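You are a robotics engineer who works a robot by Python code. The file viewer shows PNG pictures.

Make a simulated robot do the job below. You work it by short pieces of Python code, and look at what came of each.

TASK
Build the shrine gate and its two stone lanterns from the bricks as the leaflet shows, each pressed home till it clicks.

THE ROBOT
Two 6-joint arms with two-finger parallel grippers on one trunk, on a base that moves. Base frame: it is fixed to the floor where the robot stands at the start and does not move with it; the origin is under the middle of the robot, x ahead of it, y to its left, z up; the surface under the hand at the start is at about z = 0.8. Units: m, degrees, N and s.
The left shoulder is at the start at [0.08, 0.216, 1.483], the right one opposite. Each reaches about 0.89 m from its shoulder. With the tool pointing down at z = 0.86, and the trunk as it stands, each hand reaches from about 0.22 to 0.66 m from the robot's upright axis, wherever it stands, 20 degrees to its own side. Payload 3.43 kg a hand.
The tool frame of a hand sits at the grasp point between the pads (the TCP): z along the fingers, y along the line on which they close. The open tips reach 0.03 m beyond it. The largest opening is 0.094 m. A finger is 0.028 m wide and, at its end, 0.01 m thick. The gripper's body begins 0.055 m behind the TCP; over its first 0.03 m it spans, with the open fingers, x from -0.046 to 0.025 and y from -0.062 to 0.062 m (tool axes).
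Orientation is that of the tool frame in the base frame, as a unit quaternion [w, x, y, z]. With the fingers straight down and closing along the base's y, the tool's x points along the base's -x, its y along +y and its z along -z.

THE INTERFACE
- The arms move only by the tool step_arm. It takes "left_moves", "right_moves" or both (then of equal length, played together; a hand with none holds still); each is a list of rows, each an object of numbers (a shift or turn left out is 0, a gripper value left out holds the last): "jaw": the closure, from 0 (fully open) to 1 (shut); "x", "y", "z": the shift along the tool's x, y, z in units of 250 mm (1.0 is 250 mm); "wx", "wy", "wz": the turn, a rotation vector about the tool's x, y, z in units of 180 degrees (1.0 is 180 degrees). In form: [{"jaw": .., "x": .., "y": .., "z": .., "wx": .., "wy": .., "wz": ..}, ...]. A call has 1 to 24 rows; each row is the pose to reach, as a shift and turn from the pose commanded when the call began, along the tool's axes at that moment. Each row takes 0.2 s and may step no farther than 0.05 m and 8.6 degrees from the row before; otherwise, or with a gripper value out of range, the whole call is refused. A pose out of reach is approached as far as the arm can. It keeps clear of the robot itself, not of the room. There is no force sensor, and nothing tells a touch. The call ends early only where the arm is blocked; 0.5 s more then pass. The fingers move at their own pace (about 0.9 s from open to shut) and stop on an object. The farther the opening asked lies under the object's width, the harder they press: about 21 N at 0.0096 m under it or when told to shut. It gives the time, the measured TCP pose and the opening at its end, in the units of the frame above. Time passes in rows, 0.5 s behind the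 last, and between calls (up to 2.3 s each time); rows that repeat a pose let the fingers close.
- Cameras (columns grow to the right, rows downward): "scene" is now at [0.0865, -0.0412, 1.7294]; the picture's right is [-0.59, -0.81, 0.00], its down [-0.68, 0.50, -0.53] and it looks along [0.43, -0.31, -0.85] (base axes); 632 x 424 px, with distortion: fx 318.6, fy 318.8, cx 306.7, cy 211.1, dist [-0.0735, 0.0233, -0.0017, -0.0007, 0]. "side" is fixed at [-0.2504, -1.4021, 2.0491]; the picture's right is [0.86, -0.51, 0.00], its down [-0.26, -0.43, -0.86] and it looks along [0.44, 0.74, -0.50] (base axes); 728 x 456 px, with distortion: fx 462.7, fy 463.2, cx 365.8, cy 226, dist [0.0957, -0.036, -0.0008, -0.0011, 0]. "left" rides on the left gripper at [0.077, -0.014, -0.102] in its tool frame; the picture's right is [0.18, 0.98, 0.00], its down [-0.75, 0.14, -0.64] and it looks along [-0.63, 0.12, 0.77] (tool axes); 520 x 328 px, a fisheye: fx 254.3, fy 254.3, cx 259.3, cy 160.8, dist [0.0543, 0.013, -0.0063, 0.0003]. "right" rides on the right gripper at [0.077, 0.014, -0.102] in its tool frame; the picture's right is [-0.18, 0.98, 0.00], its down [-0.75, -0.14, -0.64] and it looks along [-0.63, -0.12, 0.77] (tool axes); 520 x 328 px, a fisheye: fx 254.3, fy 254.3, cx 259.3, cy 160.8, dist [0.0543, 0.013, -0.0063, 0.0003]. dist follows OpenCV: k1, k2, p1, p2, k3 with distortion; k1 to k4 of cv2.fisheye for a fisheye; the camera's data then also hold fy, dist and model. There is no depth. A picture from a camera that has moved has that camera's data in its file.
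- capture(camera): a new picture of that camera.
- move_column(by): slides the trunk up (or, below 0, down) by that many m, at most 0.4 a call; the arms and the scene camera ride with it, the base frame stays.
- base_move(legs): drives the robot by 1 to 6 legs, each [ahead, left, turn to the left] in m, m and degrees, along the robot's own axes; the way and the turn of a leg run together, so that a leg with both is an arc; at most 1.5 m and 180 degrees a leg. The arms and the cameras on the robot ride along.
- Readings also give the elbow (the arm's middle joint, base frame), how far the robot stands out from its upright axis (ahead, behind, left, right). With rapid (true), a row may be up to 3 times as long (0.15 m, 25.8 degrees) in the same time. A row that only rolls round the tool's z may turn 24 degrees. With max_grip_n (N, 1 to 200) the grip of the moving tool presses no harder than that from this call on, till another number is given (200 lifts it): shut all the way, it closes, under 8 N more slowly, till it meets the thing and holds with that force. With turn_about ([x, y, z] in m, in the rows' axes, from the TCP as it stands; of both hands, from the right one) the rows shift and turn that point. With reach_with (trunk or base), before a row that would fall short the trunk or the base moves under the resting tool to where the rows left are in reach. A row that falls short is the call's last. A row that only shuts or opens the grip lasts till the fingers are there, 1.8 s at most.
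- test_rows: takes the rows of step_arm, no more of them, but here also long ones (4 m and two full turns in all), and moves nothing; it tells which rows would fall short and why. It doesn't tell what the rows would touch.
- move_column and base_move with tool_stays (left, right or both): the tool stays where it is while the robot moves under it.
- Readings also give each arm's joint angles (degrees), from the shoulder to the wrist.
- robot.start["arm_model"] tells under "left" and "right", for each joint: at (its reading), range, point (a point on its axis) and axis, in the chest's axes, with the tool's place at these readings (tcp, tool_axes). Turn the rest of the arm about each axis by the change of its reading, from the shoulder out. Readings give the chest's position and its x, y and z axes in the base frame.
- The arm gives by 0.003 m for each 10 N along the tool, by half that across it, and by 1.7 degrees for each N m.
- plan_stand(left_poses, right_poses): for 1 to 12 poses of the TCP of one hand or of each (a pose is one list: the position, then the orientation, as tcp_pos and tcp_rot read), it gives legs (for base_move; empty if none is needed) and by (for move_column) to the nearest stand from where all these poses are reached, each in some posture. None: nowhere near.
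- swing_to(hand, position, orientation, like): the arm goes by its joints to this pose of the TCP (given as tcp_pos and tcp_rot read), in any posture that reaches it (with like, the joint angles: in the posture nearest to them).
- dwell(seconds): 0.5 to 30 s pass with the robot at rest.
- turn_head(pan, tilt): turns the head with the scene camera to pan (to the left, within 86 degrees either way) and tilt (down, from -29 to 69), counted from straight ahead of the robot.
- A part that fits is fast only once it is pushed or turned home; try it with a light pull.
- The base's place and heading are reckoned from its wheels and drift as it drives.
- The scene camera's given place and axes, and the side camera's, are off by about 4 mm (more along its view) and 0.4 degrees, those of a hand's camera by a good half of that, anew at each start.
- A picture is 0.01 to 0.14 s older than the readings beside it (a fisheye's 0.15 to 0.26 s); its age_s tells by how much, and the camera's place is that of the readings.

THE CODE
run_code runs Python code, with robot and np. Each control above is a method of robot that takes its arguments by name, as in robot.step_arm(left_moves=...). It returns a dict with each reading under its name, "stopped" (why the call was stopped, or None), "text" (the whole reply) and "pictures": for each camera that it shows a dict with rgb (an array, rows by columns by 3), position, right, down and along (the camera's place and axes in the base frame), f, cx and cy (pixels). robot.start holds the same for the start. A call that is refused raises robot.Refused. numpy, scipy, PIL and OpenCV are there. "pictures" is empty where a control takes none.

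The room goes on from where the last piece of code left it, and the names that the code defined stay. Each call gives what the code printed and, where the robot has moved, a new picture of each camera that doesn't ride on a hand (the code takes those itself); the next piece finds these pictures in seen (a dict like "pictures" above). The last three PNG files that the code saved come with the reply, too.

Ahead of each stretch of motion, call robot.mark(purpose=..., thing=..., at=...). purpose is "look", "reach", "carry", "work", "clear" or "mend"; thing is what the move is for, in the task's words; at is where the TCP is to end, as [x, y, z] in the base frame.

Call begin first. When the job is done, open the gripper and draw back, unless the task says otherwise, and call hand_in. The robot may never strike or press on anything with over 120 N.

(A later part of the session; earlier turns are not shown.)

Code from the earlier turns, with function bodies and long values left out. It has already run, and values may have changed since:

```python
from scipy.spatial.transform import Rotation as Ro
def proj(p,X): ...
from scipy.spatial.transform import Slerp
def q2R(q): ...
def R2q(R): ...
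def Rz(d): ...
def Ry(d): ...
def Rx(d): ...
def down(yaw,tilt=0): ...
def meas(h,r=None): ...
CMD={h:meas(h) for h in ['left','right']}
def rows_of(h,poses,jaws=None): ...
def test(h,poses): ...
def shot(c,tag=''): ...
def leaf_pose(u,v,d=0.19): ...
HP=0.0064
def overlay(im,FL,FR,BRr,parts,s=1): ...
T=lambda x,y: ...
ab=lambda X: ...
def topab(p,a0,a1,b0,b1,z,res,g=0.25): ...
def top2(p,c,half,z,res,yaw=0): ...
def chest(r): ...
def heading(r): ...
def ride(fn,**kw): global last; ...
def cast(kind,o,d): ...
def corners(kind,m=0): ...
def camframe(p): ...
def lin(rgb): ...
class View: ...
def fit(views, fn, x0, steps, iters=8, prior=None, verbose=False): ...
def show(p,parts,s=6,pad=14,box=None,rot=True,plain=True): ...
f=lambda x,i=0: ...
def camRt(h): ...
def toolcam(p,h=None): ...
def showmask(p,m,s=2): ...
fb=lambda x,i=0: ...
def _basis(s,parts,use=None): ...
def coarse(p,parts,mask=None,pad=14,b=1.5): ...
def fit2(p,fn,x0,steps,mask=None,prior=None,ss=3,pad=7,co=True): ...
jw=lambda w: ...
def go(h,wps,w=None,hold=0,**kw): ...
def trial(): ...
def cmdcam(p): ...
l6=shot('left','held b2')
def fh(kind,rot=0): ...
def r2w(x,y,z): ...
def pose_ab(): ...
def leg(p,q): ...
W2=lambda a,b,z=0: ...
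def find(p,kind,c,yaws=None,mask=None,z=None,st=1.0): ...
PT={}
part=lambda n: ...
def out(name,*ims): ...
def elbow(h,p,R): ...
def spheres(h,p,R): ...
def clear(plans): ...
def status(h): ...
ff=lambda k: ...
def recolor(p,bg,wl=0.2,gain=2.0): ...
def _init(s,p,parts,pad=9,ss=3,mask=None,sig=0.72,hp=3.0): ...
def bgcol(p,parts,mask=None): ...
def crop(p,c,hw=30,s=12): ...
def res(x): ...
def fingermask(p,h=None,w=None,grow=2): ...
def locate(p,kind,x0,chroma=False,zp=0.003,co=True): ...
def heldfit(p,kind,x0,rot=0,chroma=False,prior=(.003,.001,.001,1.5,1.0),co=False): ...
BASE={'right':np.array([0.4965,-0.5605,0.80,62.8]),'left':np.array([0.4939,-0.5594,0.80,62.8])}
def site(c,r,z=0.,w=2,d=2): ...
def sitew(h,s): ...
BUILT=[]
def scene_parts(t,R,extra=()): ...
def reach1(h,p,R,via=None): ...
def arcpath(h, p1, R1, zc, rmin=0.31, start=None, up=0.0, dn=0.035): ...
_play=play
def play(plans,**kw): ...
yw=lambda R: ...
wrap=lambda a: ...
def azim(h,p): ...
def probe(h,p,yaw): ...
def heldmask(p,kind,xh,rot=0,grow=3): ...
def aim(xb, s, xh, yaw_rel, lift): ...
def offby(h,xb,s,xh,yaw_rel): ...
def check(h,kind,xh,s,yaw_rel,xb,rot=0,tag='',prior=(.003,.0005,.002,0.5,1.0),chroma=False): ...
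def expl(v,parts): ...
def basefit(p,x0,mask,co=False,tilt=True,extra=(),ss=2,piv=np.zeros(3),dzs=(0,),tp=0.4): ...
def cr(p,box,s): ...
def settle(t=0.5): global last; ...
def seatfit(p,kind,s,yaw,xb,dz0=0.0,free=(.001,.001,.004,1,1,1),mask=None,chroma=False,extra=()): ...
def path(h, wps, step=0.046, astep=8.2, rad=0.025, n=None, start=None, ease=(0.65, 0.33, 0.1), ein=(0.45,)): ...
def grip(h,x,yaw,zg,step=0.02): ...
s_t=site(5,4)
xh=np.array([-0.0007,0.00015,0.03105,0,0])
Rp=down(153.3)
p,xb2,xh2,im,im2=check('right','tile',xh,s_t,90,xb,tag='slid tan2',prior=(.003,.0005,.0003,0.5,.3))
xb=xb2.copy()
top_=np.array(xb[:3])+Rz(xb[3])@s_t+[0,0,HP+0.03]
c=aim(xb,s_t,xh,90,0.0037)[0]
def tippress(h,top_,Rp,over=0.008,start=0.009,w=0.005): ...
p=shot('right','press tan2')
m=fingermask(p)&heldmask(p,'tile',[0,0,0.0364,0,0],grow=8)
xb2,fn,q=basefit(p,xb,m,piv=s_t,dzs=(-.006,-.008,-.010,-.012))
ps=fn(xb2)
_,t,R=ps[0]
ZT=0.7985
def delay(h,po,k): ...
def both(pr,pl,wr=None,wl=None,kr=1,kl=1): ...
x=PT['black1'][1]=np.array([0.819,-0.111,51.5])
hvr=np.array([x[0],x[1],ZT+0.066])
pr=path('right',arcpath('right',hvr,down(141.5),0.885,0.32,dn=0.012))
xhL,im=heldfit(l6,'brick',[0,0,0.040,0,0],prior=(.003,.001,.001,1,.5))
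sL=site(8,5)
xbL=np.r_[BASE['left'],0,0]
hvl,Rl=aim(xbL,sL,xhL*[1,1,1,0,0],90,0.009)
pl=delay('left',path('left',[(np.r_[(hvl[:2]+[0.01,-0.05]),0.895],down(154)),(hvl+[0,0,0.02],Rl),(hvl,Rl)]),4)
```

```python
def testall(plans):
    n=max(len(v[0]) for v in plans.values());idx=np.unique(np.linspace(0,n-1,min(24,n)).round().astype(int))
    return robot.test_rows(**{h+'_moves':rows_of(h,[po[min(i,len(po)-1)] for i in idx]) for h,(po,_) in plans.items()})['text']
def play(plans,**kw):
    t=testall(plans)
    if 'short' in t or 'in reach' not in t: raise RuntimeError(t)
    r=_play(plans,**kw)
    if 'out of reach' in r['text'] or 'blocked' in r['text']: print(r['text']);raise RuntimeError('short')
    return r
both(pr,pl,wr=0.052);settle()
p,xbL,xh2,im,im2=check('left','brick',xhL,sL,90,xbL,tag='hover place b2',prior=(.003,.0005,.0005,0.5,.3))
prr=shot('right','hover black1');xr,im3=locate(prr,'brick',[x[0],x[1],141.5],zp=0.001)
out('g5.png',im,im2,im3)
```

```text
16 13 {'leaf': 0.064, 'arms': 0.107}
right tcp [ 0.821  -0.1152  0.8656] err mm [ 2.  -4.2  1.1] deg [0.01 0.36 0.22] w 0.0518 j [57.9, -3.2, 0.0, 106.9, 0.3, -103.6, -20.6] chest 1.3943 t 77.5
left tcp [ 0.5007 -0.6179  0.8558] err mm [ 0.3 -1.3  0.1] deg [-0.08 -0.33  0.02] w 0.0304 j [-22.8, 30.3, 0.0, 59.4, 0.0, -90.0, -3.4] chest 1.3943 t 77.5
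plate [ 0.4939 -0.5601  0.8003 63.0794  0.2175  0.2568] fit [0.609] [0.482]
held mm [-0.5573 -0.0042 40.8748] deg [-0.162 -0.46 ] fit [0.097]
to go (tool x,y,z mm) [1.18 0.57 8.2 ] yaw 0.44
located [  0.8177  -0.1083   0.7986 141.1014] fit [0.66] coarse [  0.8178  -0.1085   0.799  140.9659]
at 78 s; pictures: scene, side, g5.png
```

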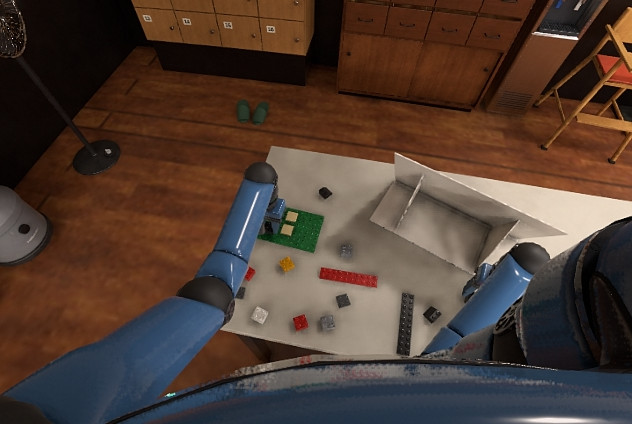

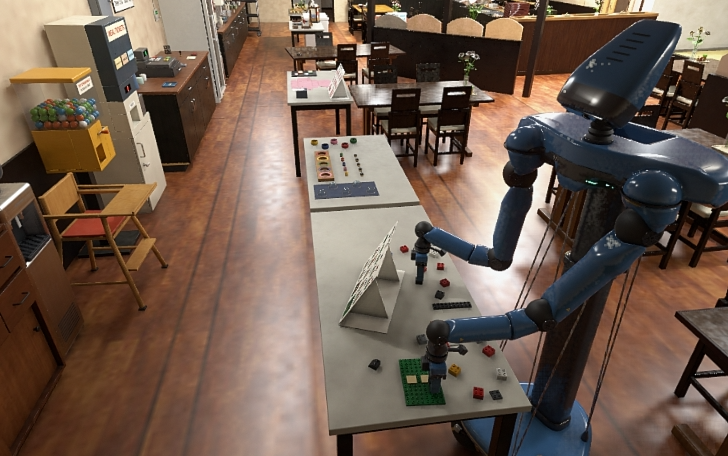

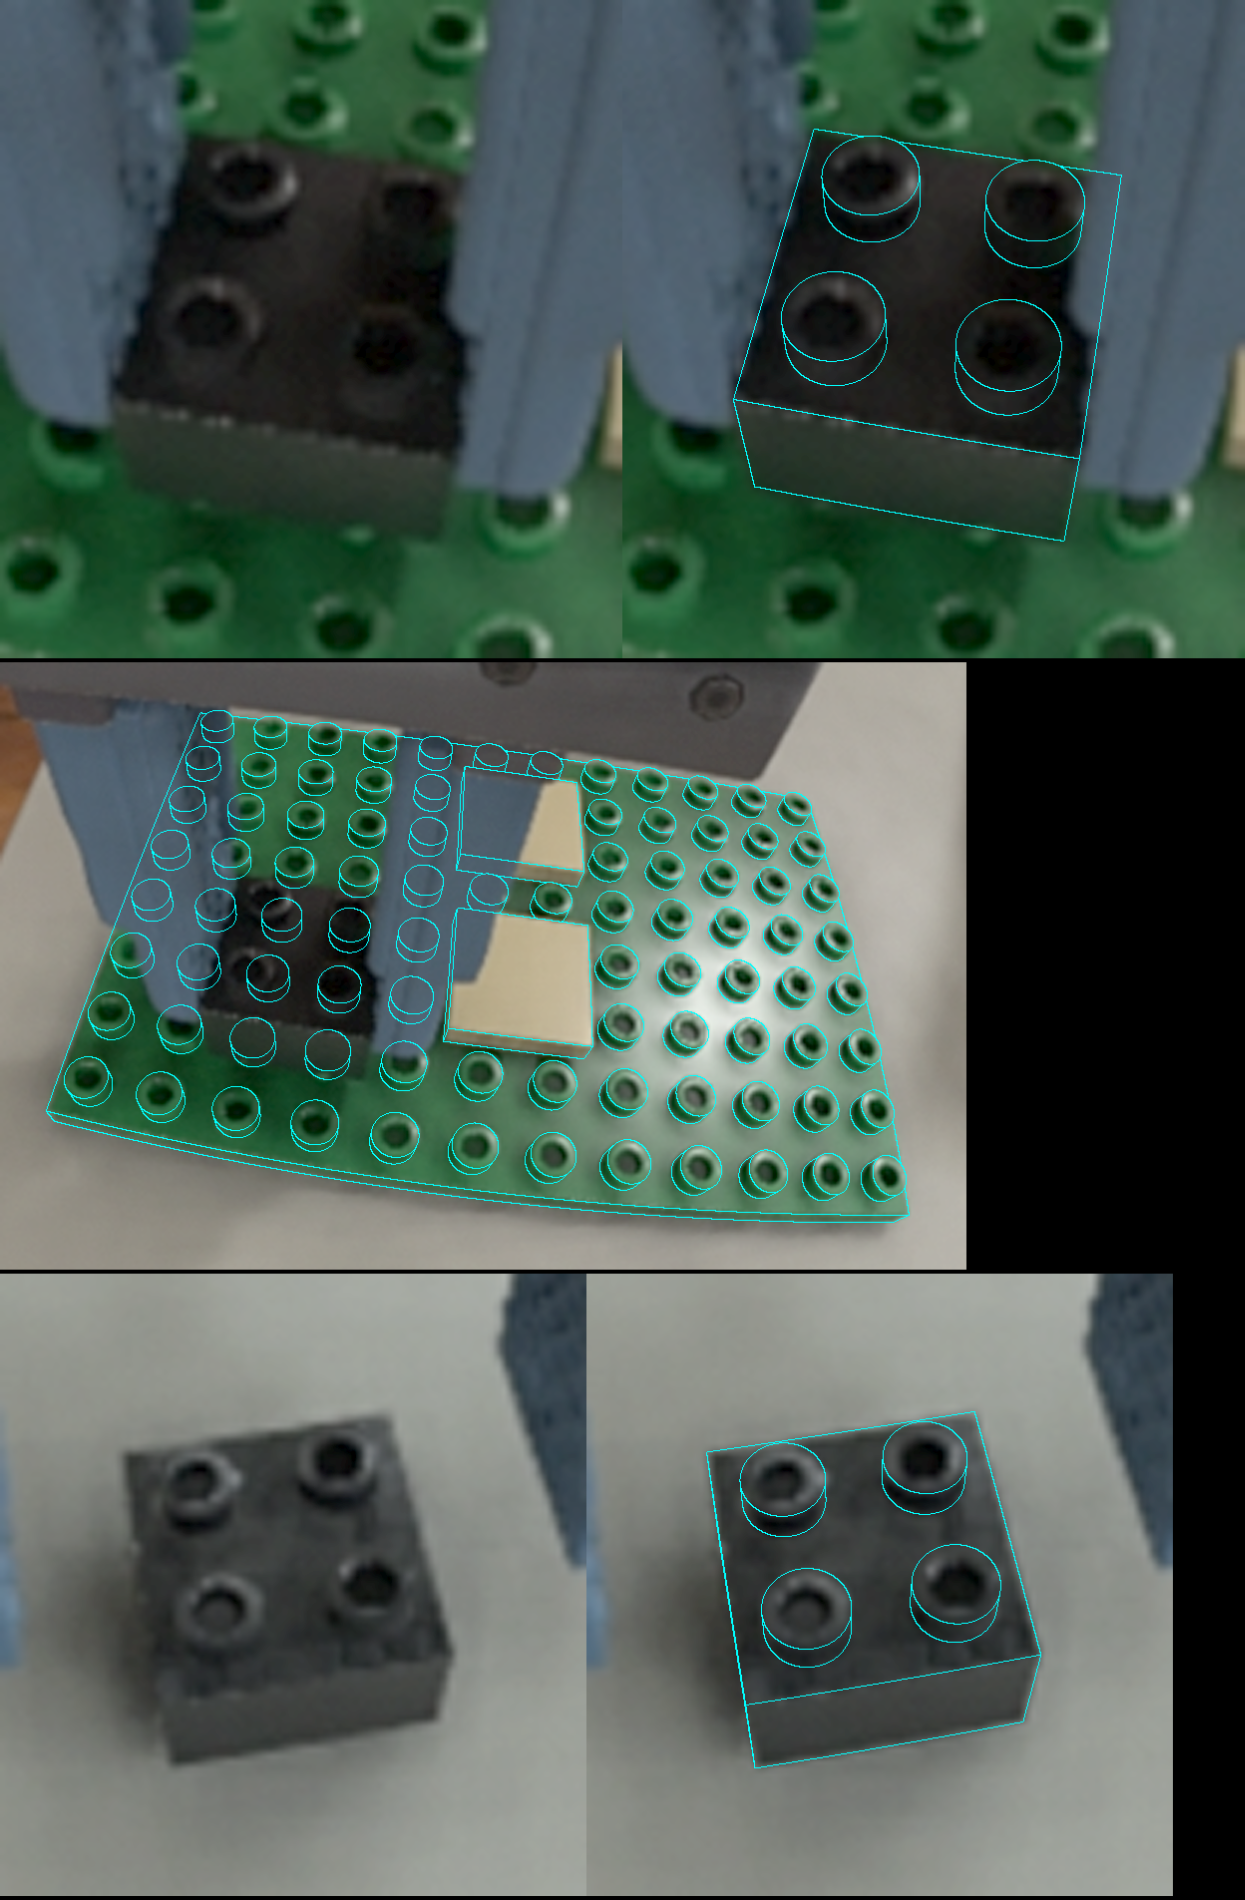

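```python
def lower(h,xb,s,xh,yaw_rel,lift=0.002,nlat=4,zlat=0.005):
    pp,Rp=aim(xb,s,xh,yaw_rel,0);c,Rc=CMD[h];sl=Slerp([0,1],Ro.from_matrix([Rc,Rp]))
    dl=np.linalg.norm((pp-c)[:2]);nlat=int(np.clip(np.ceil(dl/0.0005)+1,2,6))
    ts=(1-np.cos(np.pi*np.arange(1,nlat+1)/nlat))/2;po=[]
    for i,t in enumerate(ts):
        po.append((np.r_[c[:2]+(pp-c)[:2]*t,c[2]+(pp[2]+zlat-c[2])*(i+1)/nlat],sl(t).as_matrix()))
    po+=[(pp+[0,0,(zlat+lift)/2],Rp),(pp+[0,0,lift],Rp)]
    return po,pp,Rp
xhL=np.array([-0.0001,0.0001,0.0404,0,0])
po,pp,Rp=lower('left',xbL,sL,xhL,90)
play({'left':(po,None)})
p,xb2,xh2,im,im2=check('left','brick',xhL,sL,90,xbL,tag='down b2',prior=(.001,.0005,.0005,0.5,.3))
out('g5.png',im)
```

```text
left tcp [ 0.501  -0.6171  0.8505] err mm [0.2 0.2 1.4] deg [-0.22 -0.42  0.21] w 0.0304 j [-22.8, 30.7, 0.0, 57.5, 0.0, -88.6, -2.9] chest 1.3943 t 79.3
plate [ 0.4954 -0.561   0.799  62.8015  0.284   0.2853] fit [0.598] [0.48]
held mm [-0.2412  0.031  41.0002] deg [-0.172  -0.0517] fit [0.077]
to go (tool x,y,z mm) [1.6  0.32 2.64] yaw -0.11
at 79 s; pictures: scene, side, g5.png
```

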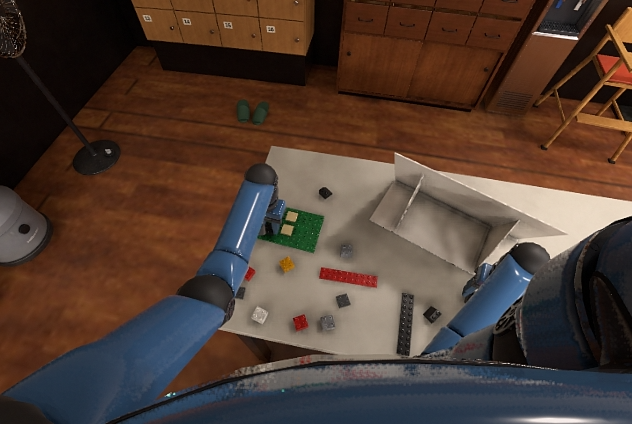

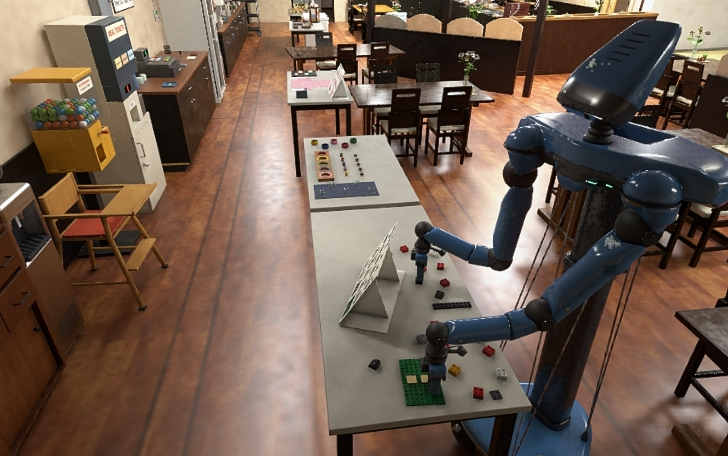

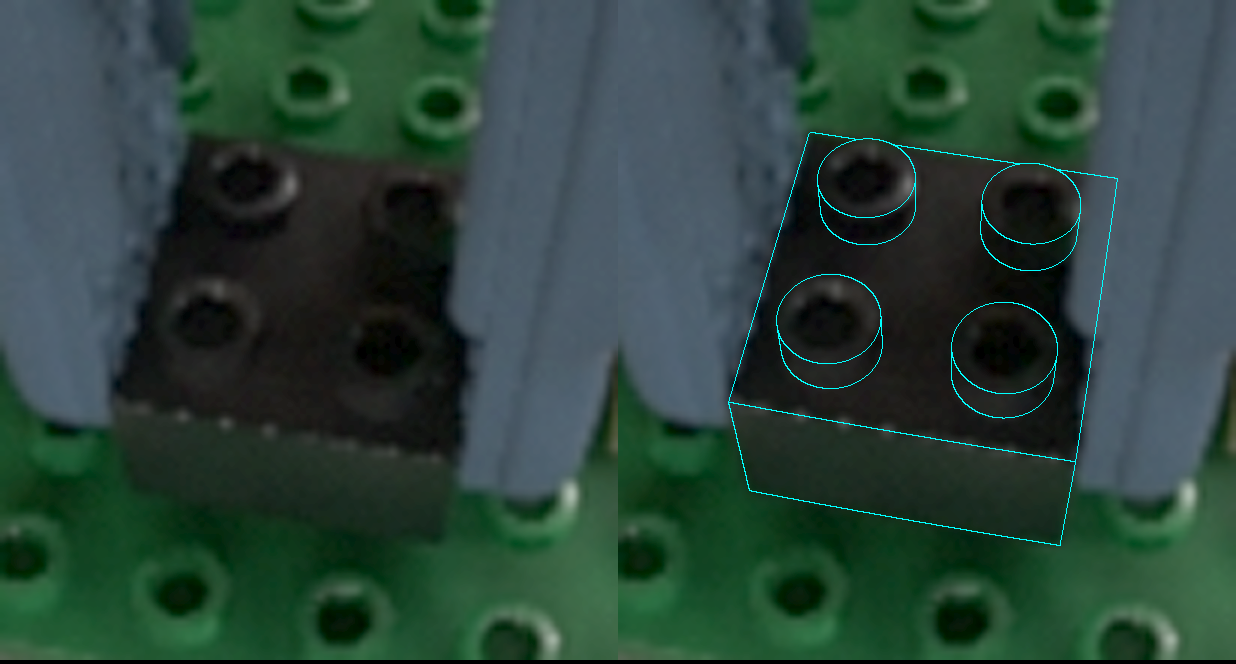

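```python
xb3=xb2.copy();xb3[2]=0.8003
pp,Rp=aim(xb3,sL,xhL,90,0.0028);c=CMD['left'][0]+[0,0,0.0008];print((pp-c)*1000)
play({'left':([(c+(pp-c)*t,Rp) for t in(0.15,0.5,0.85,1.0)],None)});settle()
p,xb2,xh2,im,im2=check('left','brick',xhL,sL,90,xb2,tag='down b2',prior=(.001,.0005,.0005,0.5,.3))
offby('left',xb2,sL,xhL,90)
```

```text
[ 1.1892 -0.8896  0.0293]
left tcp [ 0.5022 -0.6185  0.8497] err mm [ 0.2 -0.3 -0.2] deg [-0.19 -0.31  0.02] w 0.0304 j [-22.8, 30.3, 0.0, 58.1, 0.0, -88.9, -3.3] chest 1.3943 t 80.2
plate [ 0.4966 -0.5614  0.8007 62.9397  0.2648  0.2643] fit [0.605] [0.475]
held mm [-0.0965 -0.0112 40.7697] deg [-0.2175 -0.0808] fit [0.092]
to go (tool x,y,z mm) [ 1.43 -0.16  2.03] yaw 0.36
to go (tool x,y,z mm) [ 1.43 -0.27  2.39] yaw 0.14
at 81 s; pictures: scene, side
```

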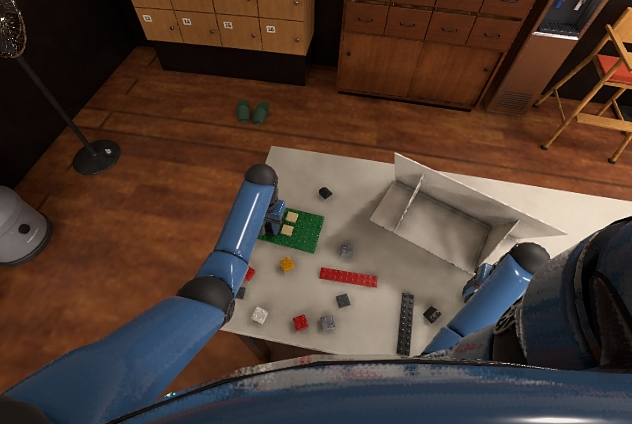

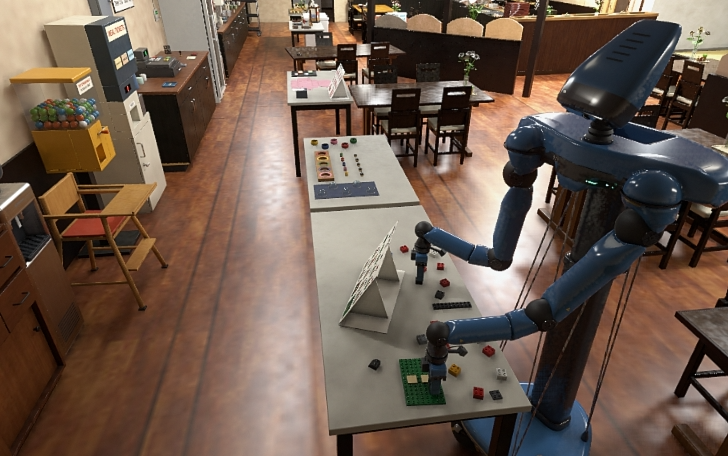

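```python
xhL=np.array([0.0006,0.0001,0.0392,0,0])
c,Rp=CMD['left'];seat=np.r_[c[:2]-0.0009*Rp[:2,0],0.8003+HP+0.0392]
robot.mark(purpose='work',thing='black brick',at=list(map(float,seat)))
play({'left':([(seat+[0,0,dz],Rp) for dz in(0.001,-0.002,-0.005,-0.007)],None)})
p,xb2,xh2,im,im2=check('left','brick',xhL,sL,90,xbL*[1,1,0,1,1,1]+[0.001,-0.0007,0.8003-0.007,0,0,0],tag='press b2',prior=(.001,.0005,.003,0.5,1))
offby('left',xb2,sL,xhL,90)
out('g5.png',im,im2)
```

```text
left tcp [ 0.5002 -0.6164  0.8465] err mm [-1.   1.4  7.6] deg [-0.05 -0.22 -0.1 ] w 0.0304 j [-22.8, 31.3, 0.0, 55.3, 0.0, -87.1, -3.5] chest 1.3946 t 81.8
plate [ 0.4958 -0.5609  0.7938 62.8444  0.1816  0.1959] fit [0.609] [0.475]
held mm [-0.258   0.009  40.8315] deg [-0.0737 -0.3226] fit [0.149]
to go (tool x,y,z mm) [ 1.5 -0.2 -2.1] yaw 0.12
to go (tool x,y,z mm) [ 0.64 -0.29 -0.47] yaw 0.04
at 82 s; pictures: scene, side, g5.png
```

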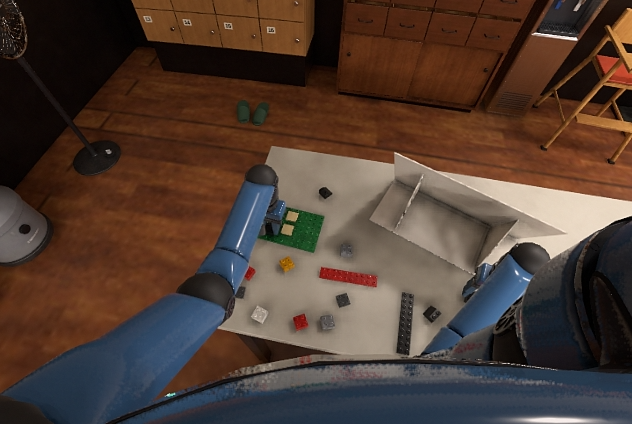

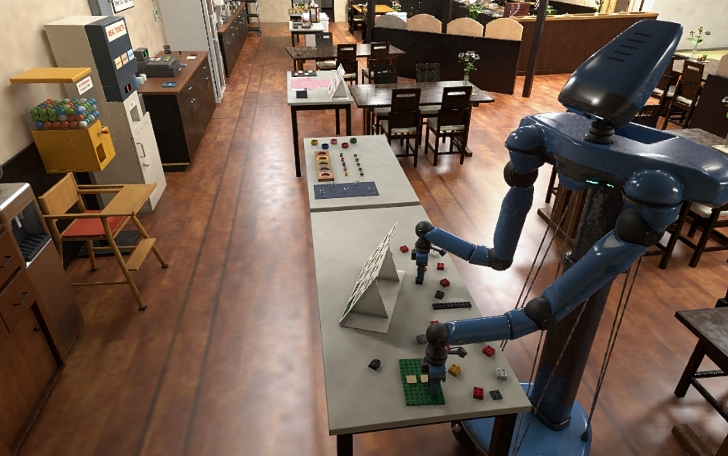

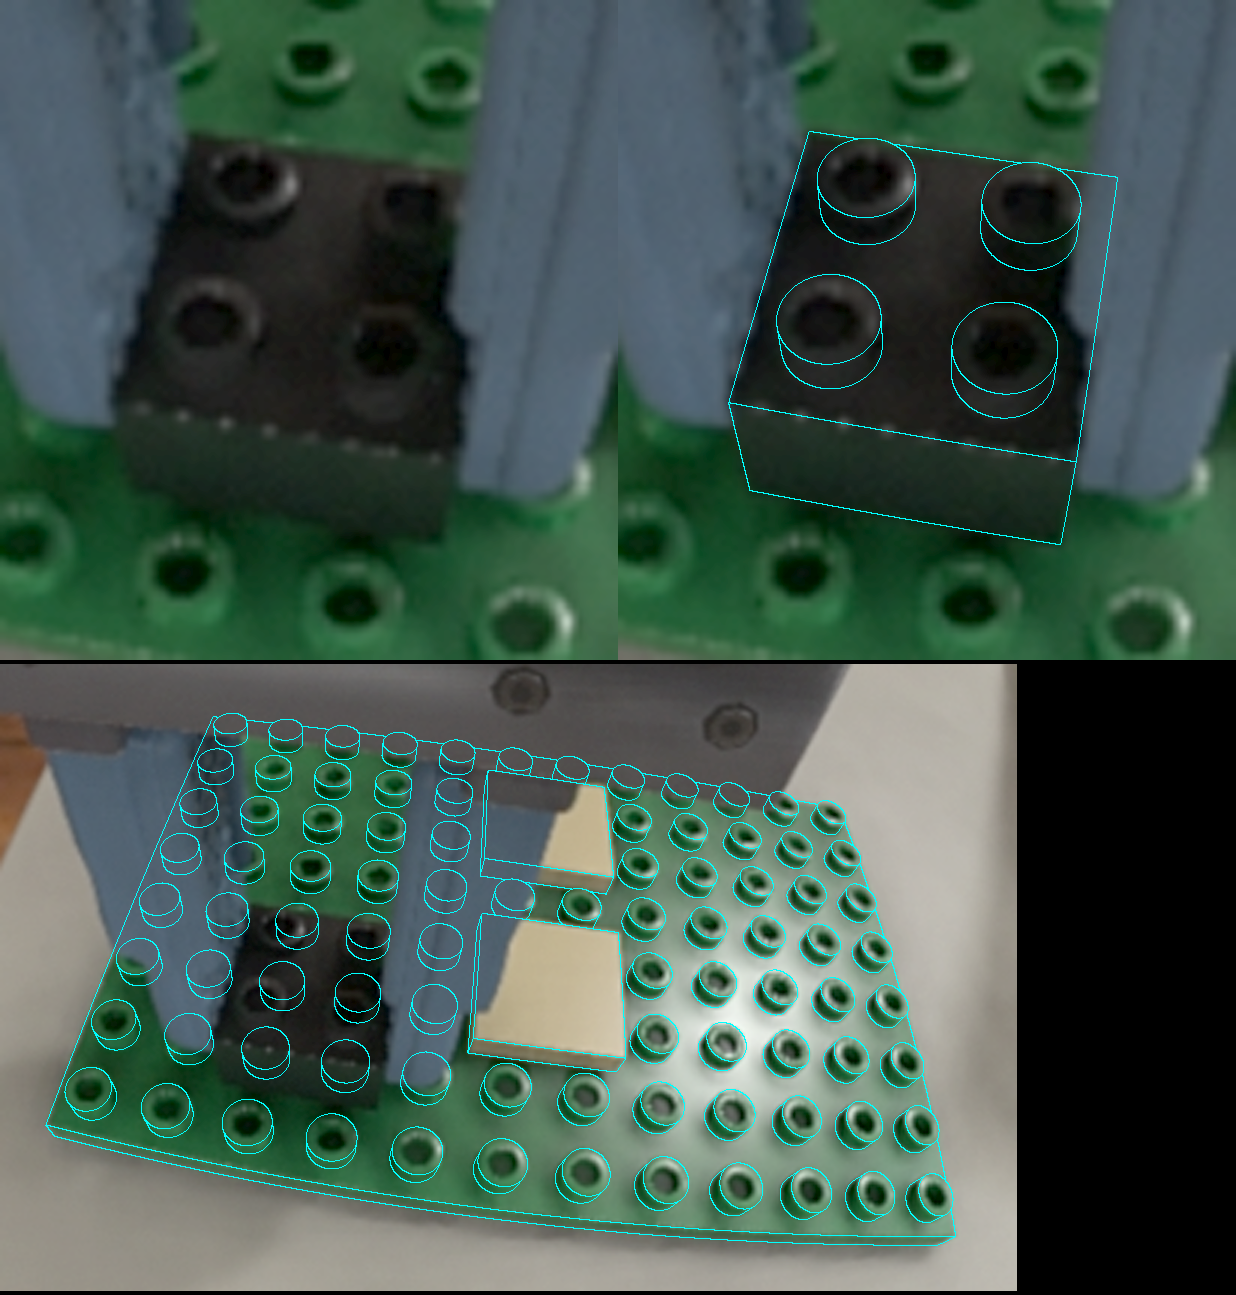

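```python
xhL=np.array([0.00125,0.0,0.03875,0,0]);seat[2]=0.8003+HP+0.03875
play({'left':([(seat+[0,0,dz],Rp) for dz in(-0.002,0.001,0.002)],None)});settle()
p,xb2,xh2,im,im2=check('left','brick',xhL,sL,90,xb2*[1,1,0,1,1,1]+[0,0,0.8015,0,0,0],tag='pull b2',prior=(.001,.0005,.003,0.5,1))
offby('left',xb2,sL,xhL,90)
```

```text
left tcp [ 0.4988 -0.6168  0.8459] err mm [-2.4  1.  -1.5] deg [-0.05 -0.22 -0.1 ] w 0.0304 j [-22.7, 30.9, 0.0, 56.4, 0.0, -87.6, -3.6] chest 1.3944 t 82.6
plate [ 0.4958 -0.5609  0.8024 62.8492  0.1756  0.2046] fit [0.605] [0.473]
held mm [ 0.2686 -0.1015 40.141 ] deg [-0.1252 -0.0249] fit [0.155]
to go (tool x,y,z mm) [ 1.01 -0.07 -1.46] yaw 0.17
to go (tool x,y,z mm) [ 0.03 -0.17 -0.06] yaw 0.05
at 83 s; pictures: scene, side
```

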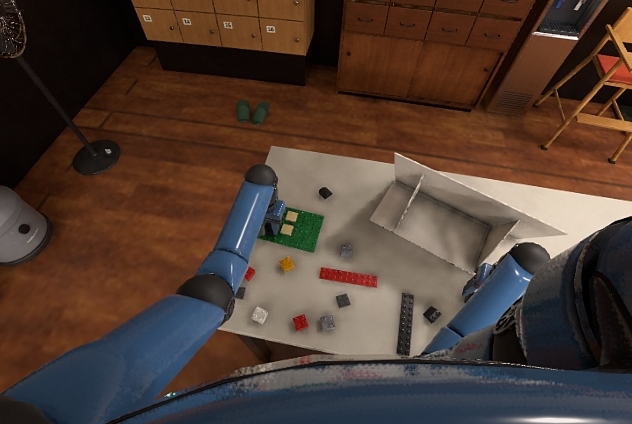

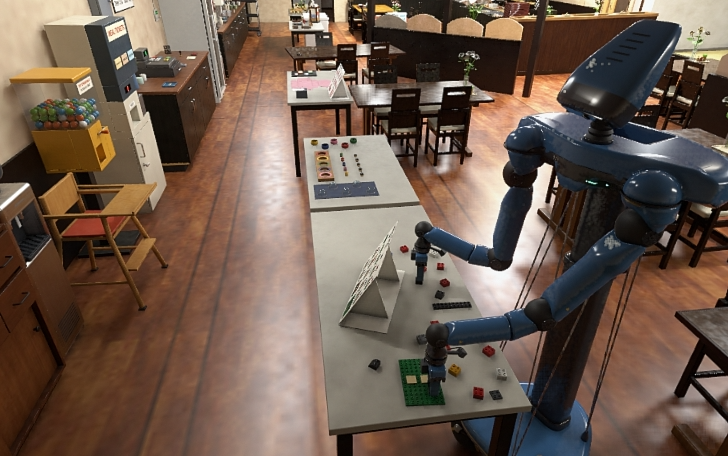

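```python
BUILT.append(('brick',sL,0));BASE['left']=np.array([0.4952,-0.5607,0.8003,62.9]);ZTH={'left':0.8003,'right':0.7986}
def plan_grip(h,x,yaw,zg,step=0.025):
    po=path(h,[(np.array([x[0],x[1],zg]),down(yaw))],step=step,ease=(0.5,0.15),ein=(0.6,))
    return po+[po[-1]]*4,[None]*len(po)+[1.0]*4
def plan_release(h,seatz,wps,w1=0.042,w2=0.052,rise=0.022,k2=3):
    c,R=CMD[h];c=np.r_[c[:2],seatz]
    po=[(c,R)]*3+path(h,[(c+[0,0,rise],R)]+wps,start=(c,R),ein=(0.3,))
    ja=[None,jw(w1),None]+[None]*(len(po)-3)
    if w2 is not None: ja[min(3+k2,len(po)-1)]=jw(w2)
    return po,ja
def run(plans,**kw):
    c=clear({h:v[0] for h,v in plans.items()});print({h:len(v[0]) for h,v in plans.items()},c)
    assert c['arms']>0.015 and c['leaf']>0.025,c
    return play(plans,**kw)
def dly(h,pl,k): return [CMD[h]]*k+pl[0],[None]*k+(list(pl[1]) if pl[1] is not None else [None]*len(pl[0]))
x=np.array([0.6235,-0.7,46.7]);hv=np.array([x[0],x[1],ZTH['left']+0.066]);Ry_=down(136.7)
pl=plan_release('left',seat[2],[((0.53,-0.635,0.885),down(149)),(hv+[-0.01,0.007,0.015],Ry_),(hv,Ry_)],rise=0.03)
pr=plan_grip('right',xr,xr[3],ZTH['right']+0.0375)
robot.mark(purpose='reach',thing='black brick',at=[float(xr[0]),float(xr[1]),ZTH['right']+0.0375])
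run({'left':pl,'right':pr})
p=shot('right','grip black1');xhR,im=heldfit(p,'brick',[0,0.0001,0.0375,0,0],prior=(.003,.0003,.0001,0.3,.3))
ZT=ZTH['left'];pl_=shot('left','hover redF');xl,im2=locate(pl_,'brick',[x[0],x[1],136.7],True,zp=0.001)
out('g5.png',im,im2)
```

```text
{'left': 10, 'right': 7} {'leaf': 0.062, 'arms': 0.298}
left tcp [ 0.6221 -0.698   0.8651] err mm [-1.4  2.  -1.2] deg [ 0.13 -0.3   0.23] w 0.0515 j [-19.0, 5.4, 0.0, 97.3, 0.2, -103.0, -23.0] chest 1.3946 t 85.4
right tcp [ 0.8182 -0.1132  0.8371] err mm [ 0.5 -4.9  1. ] deg [-0.07  0.15  0.11] w 0.0307 j [57.6, -2.9, 0.0, 101.5, 0.2, -98.5, -19.8] chest 1.3946 t 85.4
held mm [-0.3556 -0.0874 37.2534] deg [0.1836 0.1739] fit [0.443]
located [  0.6252  -0.7035   0.7971 136.203 ] fit [0.822] coarse [  0.6251  -0.7034   0.797  136.1259]
at 85 s; pictures: scene, side, g5.png
```

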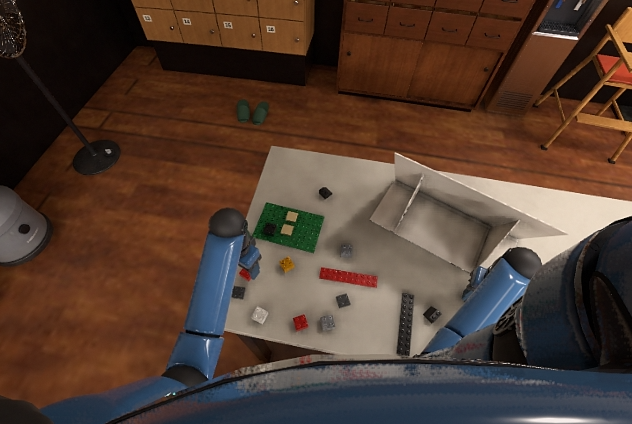

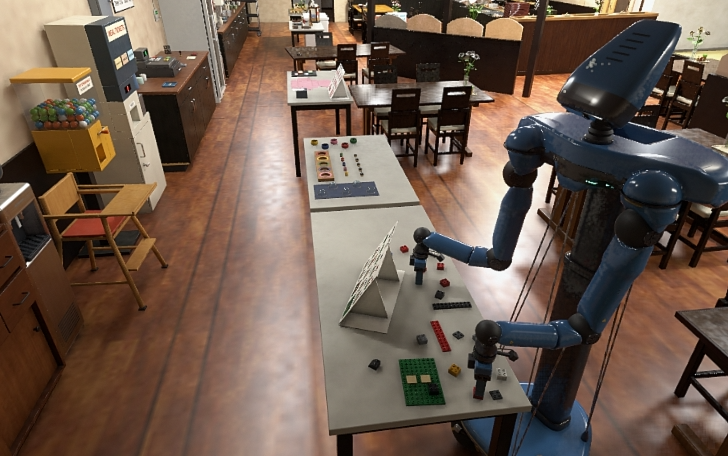

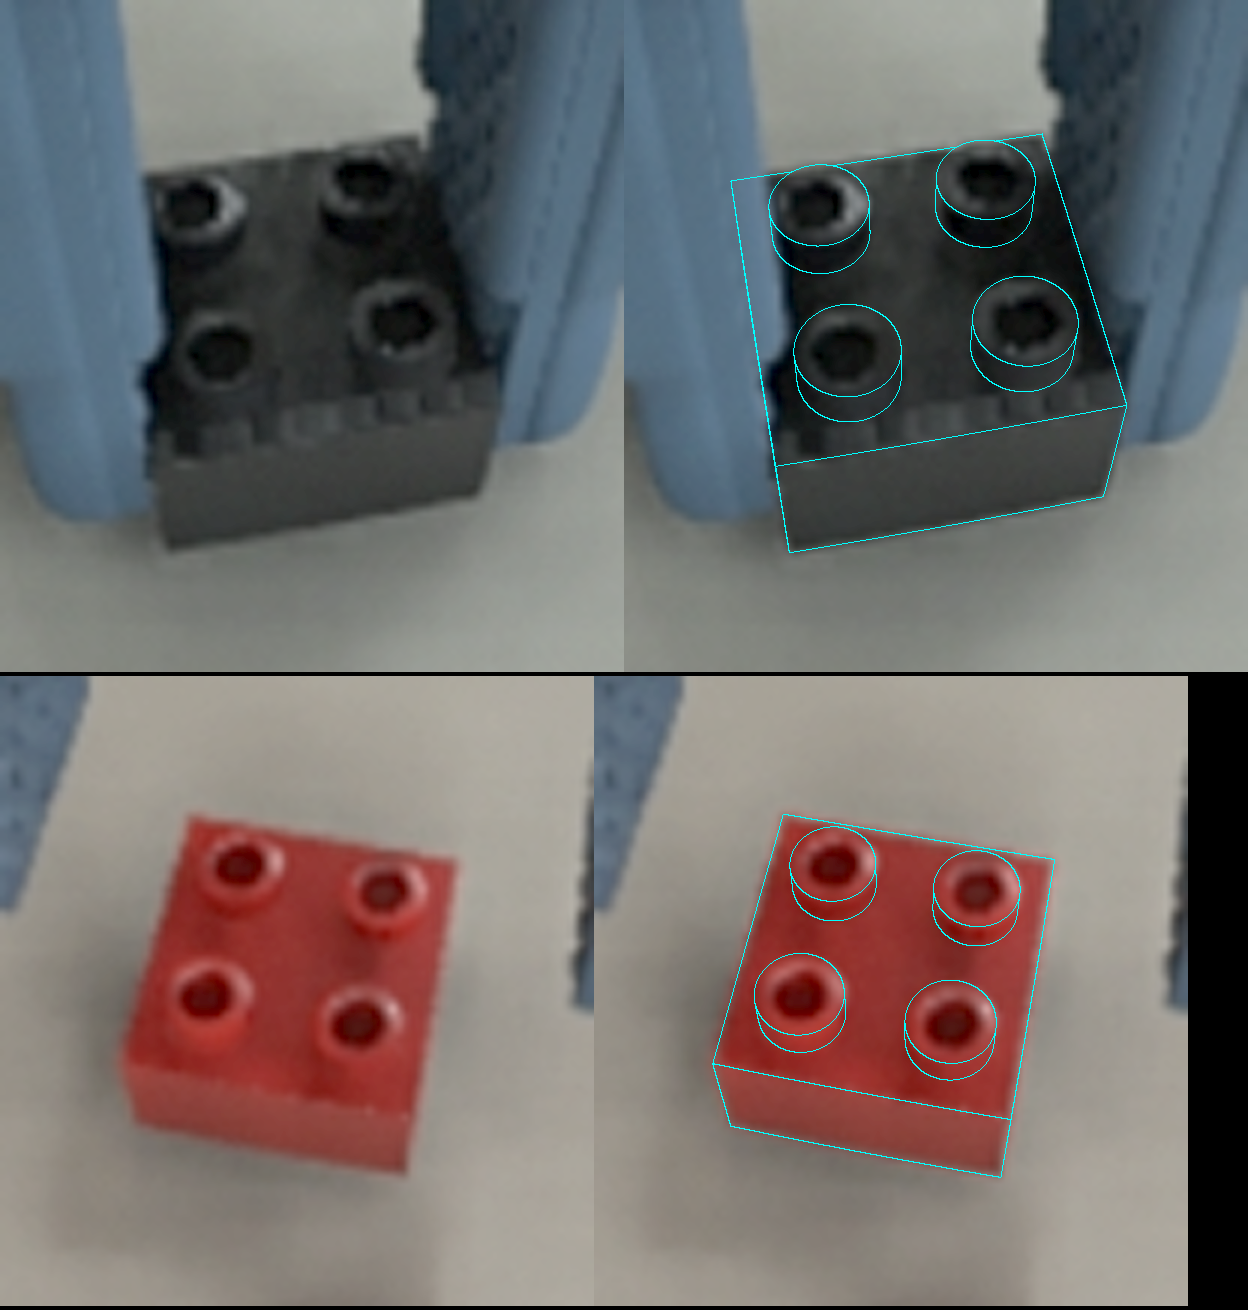

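```python
sR=site(2,5);xhR=np.array([-0.0004,0.0,0.0374,0,0]);xbR=np.r_[BASE['right'],0,0]
hv,Rp=aim(xbR,sR,xhR,90,0.008)
pr=path('right',arcpath('right',hv,Rp,0.885,0.32,dn=0.02))
xl=np.array([0.6245,-0.7015,0,136.4]);zgL=ZTH['left']+0.0355
robot.mark(purpose='carry',thing='black brick',at=list(map(float,hv-[0,0,0.008])))
run({'right':(pr,None),'left':plan_grip('left',xl,xl[3],zgL)});settle()
PRI=(.003,.0003,.0001,0.3,.3)
p,xbR,xh2,im,im2=check('right','brick',xhR,sR,90,xbR,tag='hover place black1',prior=PRI)
offby('right',xbR,sR,xhR,90)
pl_=shot('left','grip redF');xhL,im3=heldfit(pl_,'brick',[0,0.0,0.0355,0,0],prior=PRI,chroma=True)
out('g5.png',im,im2,im3)
```

```text
{'right': 15, 'left': 7} {'leaf': 0.061, 'arms': 0.032}
right tcp [ 0.5444 -0.5321  0.8519] err mm [ 0.1 -2.9  1.5] deg [ 0.16  0.2  -0.27] w 0.0307 j [-17.4, 18.3, 0.0, 77.3, -0.1, -95.4, 43.4] chest 1.3946 t 88.9
left tcp [ 0.6237 -0.7007  0.8358] err mm [-0.8  0.8  0. ] deg [ 0.11 -0.04 -0.09] w 0.0304 j [-18.9, 4.7, 0.0, 92.8, 0.1, -97.6, -23.7] chest 1.3946 t 88.9
plate [ 0.4955 -0.5573  0.7997 63.1452 -0.1429 -0.3799] fit [0.583] [0.45]
held mm [-0.7701 -0.1904 37.3654] deg [ 0.1542 -0.1948] fit [0.069]
to go (tool x,y,z mm) [ 1.99 -0.67  6.93] yaw -0.21
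to go (tool x,y,z mm) [ 1.62 -0.86  6.89] yaw -0.05
held mm [-1.0679 -0.2798 35.8558] deg [-0.0953 -0.4245] fit [0.564]
at 89 s; pictures: scene, side, g5.png
```

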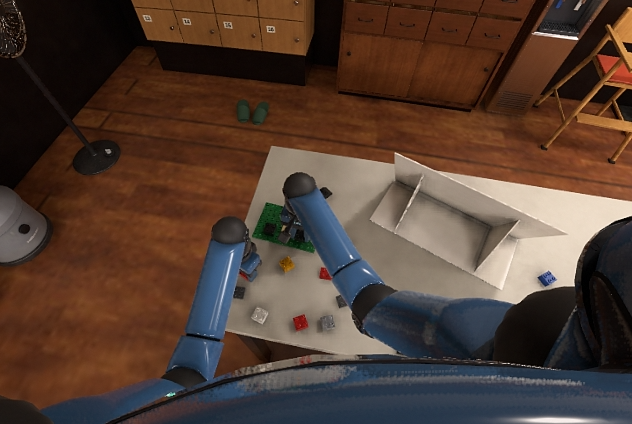

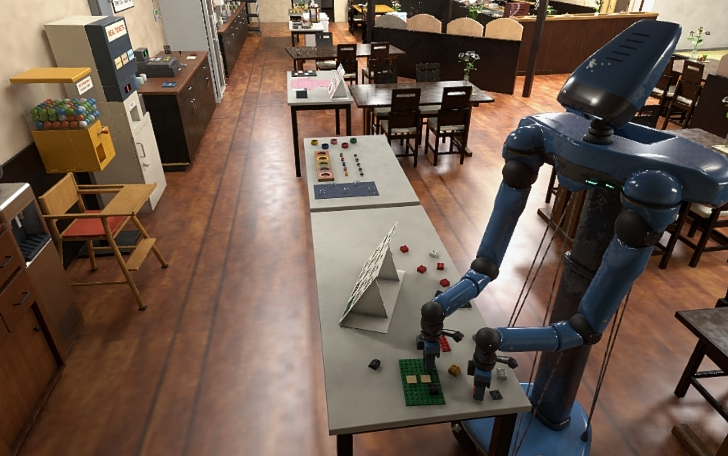

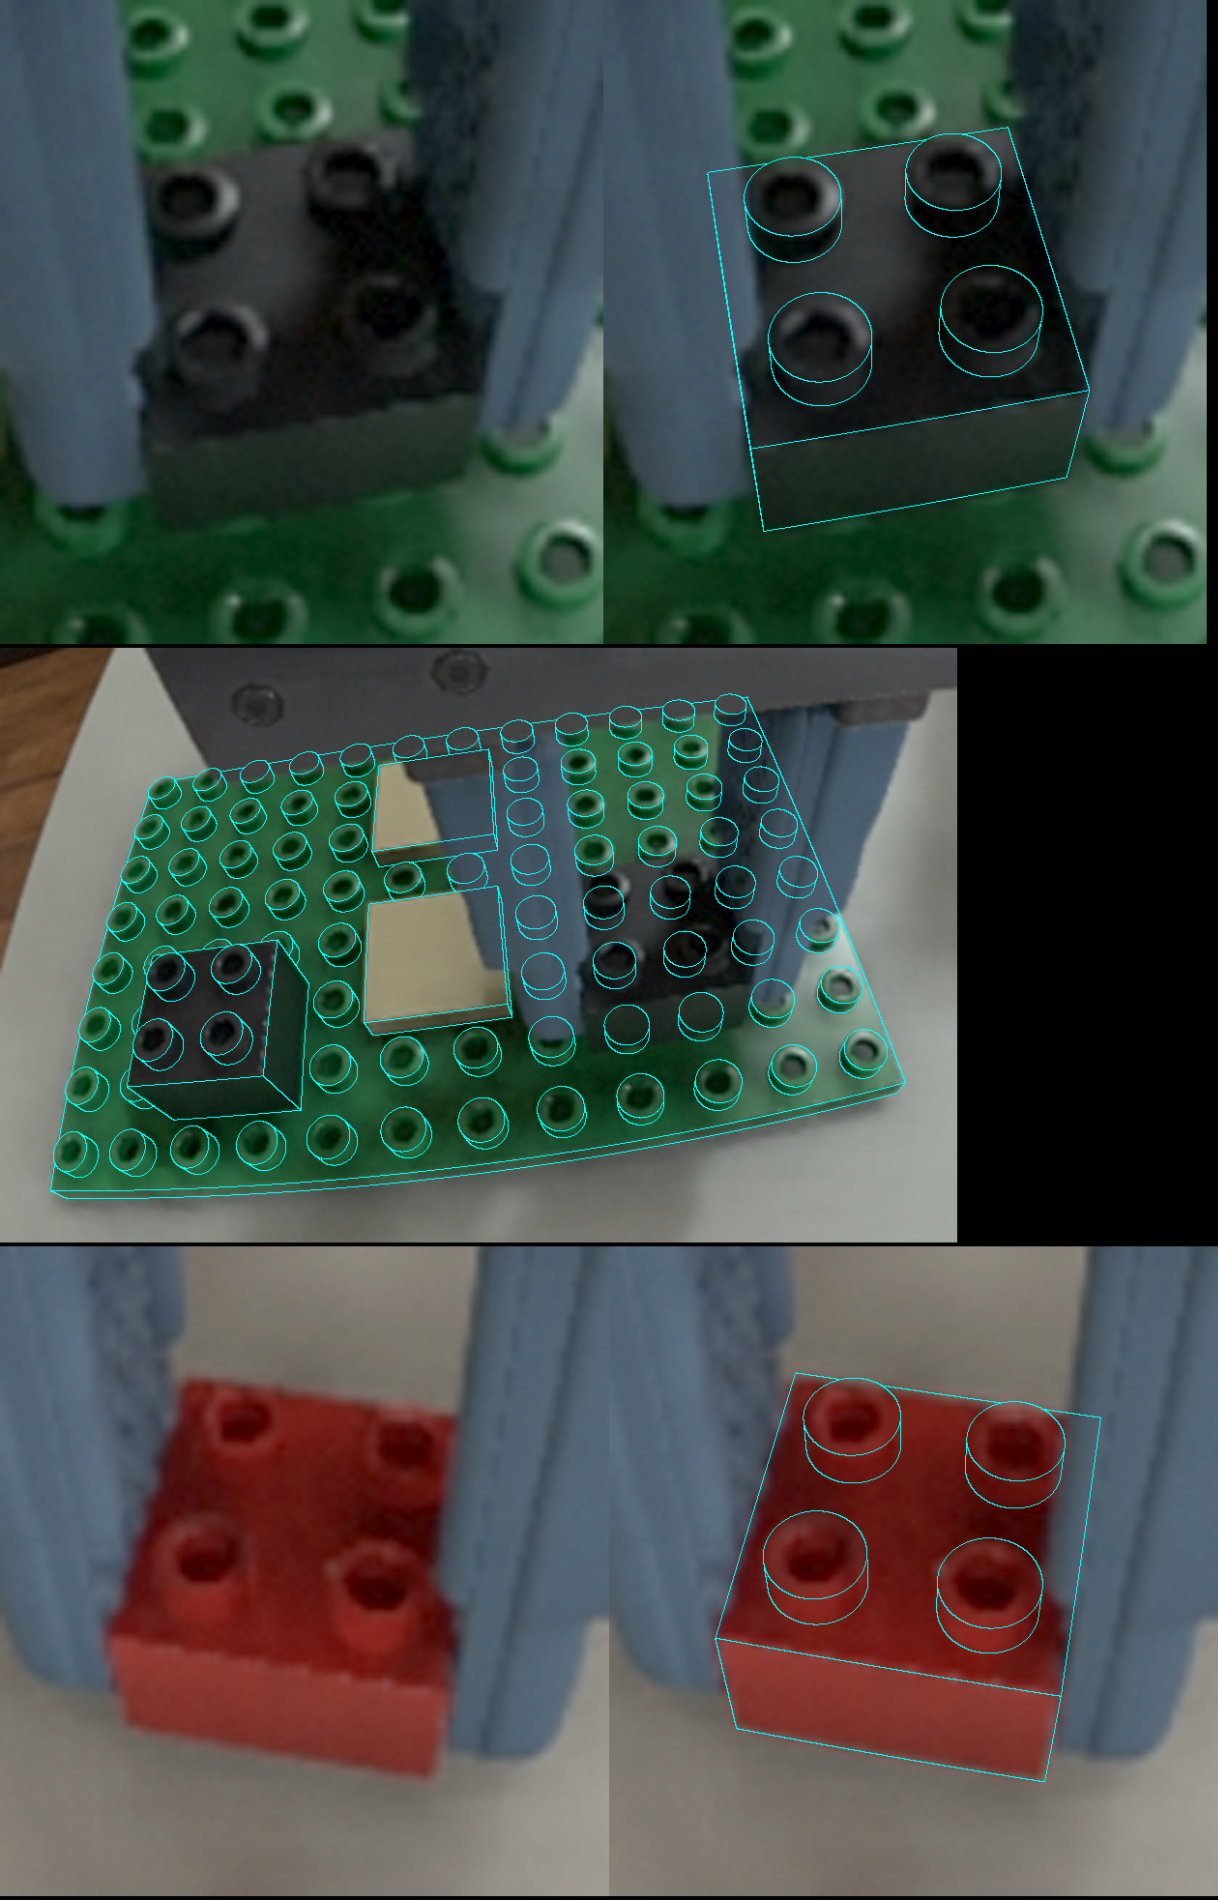

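```python
def platecheck(h,kind,xh,s,yaw_rel,xb,rot=0,tag='',dzs=(0,)):
    p=shot(h,tag);m=fingermask(p)&heldmask(p,kind,xh,rot)
    xb2,fn,q=basefit(p,xb,m,piv=s,dzs=dzs);d=offby(h,xb2,s,xh,yaw_rel);return p,xb2,d,fn,q
def seatpic(q,fn,xb2,kind,s,yaw,sc=6):
    ps=fn(xb2);_,t,R=ps[0];uv=proj(q,corners(kind)@(R@Rz(yaw)).T+t+R@s)
    bx=[int(max(0,uv[:,0].min()-25)),int(max(0,uv[:,1].min()-35)),int(min(520,uv[:,0].max()+25)),int(min(328,uv[:,1].max()+15))]
    return show(q,ps+[(kind,t+R@s,R@Rz(yaw))],sc if kind!='beam' else 3,box=bx)
def insert(h,kind,xh,s,yaw_rel,xb,rot=0,yaw=0,thing='',over=0.007,tol=1.25):
    po,pp,Rp=lower(h,xb,s,xh,yaw_rel,lift=0.0018)
    play({h:(po,None)})
    p,xb2,d,fn,q=platecheck(h,kind,xh,s,yaw_rel,xb,rot,'lead-in',dzs=(0,-.0015,-.003))
    if np.abs(d[:2]).max()>tol or d[2]>4.3:
        out('g6.png',seatpic(q,fn,xb2,kind,s,yaw));print('NOT PRESSED');return None,xb2
    return press(h,kind,xh,s,yaw_rel,xb,xb2,rot,yaw,thing,over)
def press(h,kind,xh,s,yaw_rel,xb,xb2,rot=0,yaw=0,thing='',over=0.007):
    pp,Rp=aim(xb,s,xh,yaw_rel,0);p2,_=aim(xb2,s,xh,yaw_rel,0);c,Rc=CMD[h]
    seat=np.r_[0.5*c[:2]+0.5*p2[:2],pp[2]]
    robot.mark(purpose='work',thing=thing,at=list(map(float,seat)))
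    play({h:([(seat+[0,0,dz],Rc) for dz in(0,-0.4*over,-0.8*over,-over)],None)})
    x3=xb2.copy();x3[2]=xb[2]-over
    p,xb3,d,fn,q=platecheck(h,kind,xh,s,yaw_rel,x3,rot,'pressed',dzs=(0.0015,0,-.0015,-.003))
    out('g6.png',seatpic(q,fn,xb3,kind,s,yaw));return seat,xb3
xhR=np.array([-0.0005,0.0,0.0374,0,0])
seatR,xb3=insert('right','brick',xhR,sR,90,xbR,thing='black brick')
```

```text
right tcp [ 0.5478 -0.5337  0.8474] err mm [ 1.6 -4.5  2.1] deg [ 0.16  0.2  -0.22] w 0.0307 j [-17.5, 17.8, 0.0, 77.2, -0.1, -94.7, 43.5] chest 1.3946 t 91.0
plate [ 0.4946 -0.5568  0.7979 63.033  -0.1435 -0.3048] fit [0.562] [0.424]
to go (tool x,y,z mm) [-0.98 -0.02  3.56] yaw -0.11
right tcp [ 0.5475 -0.5341  0.8471] err mm [ 1.7 -5.2 10.6] deg [ 0.02  0.58 -0.22] w 0.0307 j [-17.5, 18.0, 0.0, 76.5, -0.2, -94.1, 43.5] chest 1.3942 t 92.0
plate [ 0.4941 -0.5569  0.7909 63.099  -0.1185 -0.5919] fit [0.565] [0.44]
to go (tool x,y,z mm) [-0.93  0.34  1.84] yaw -0.05
at 92 s; pictures: scene, side, g6.png
```

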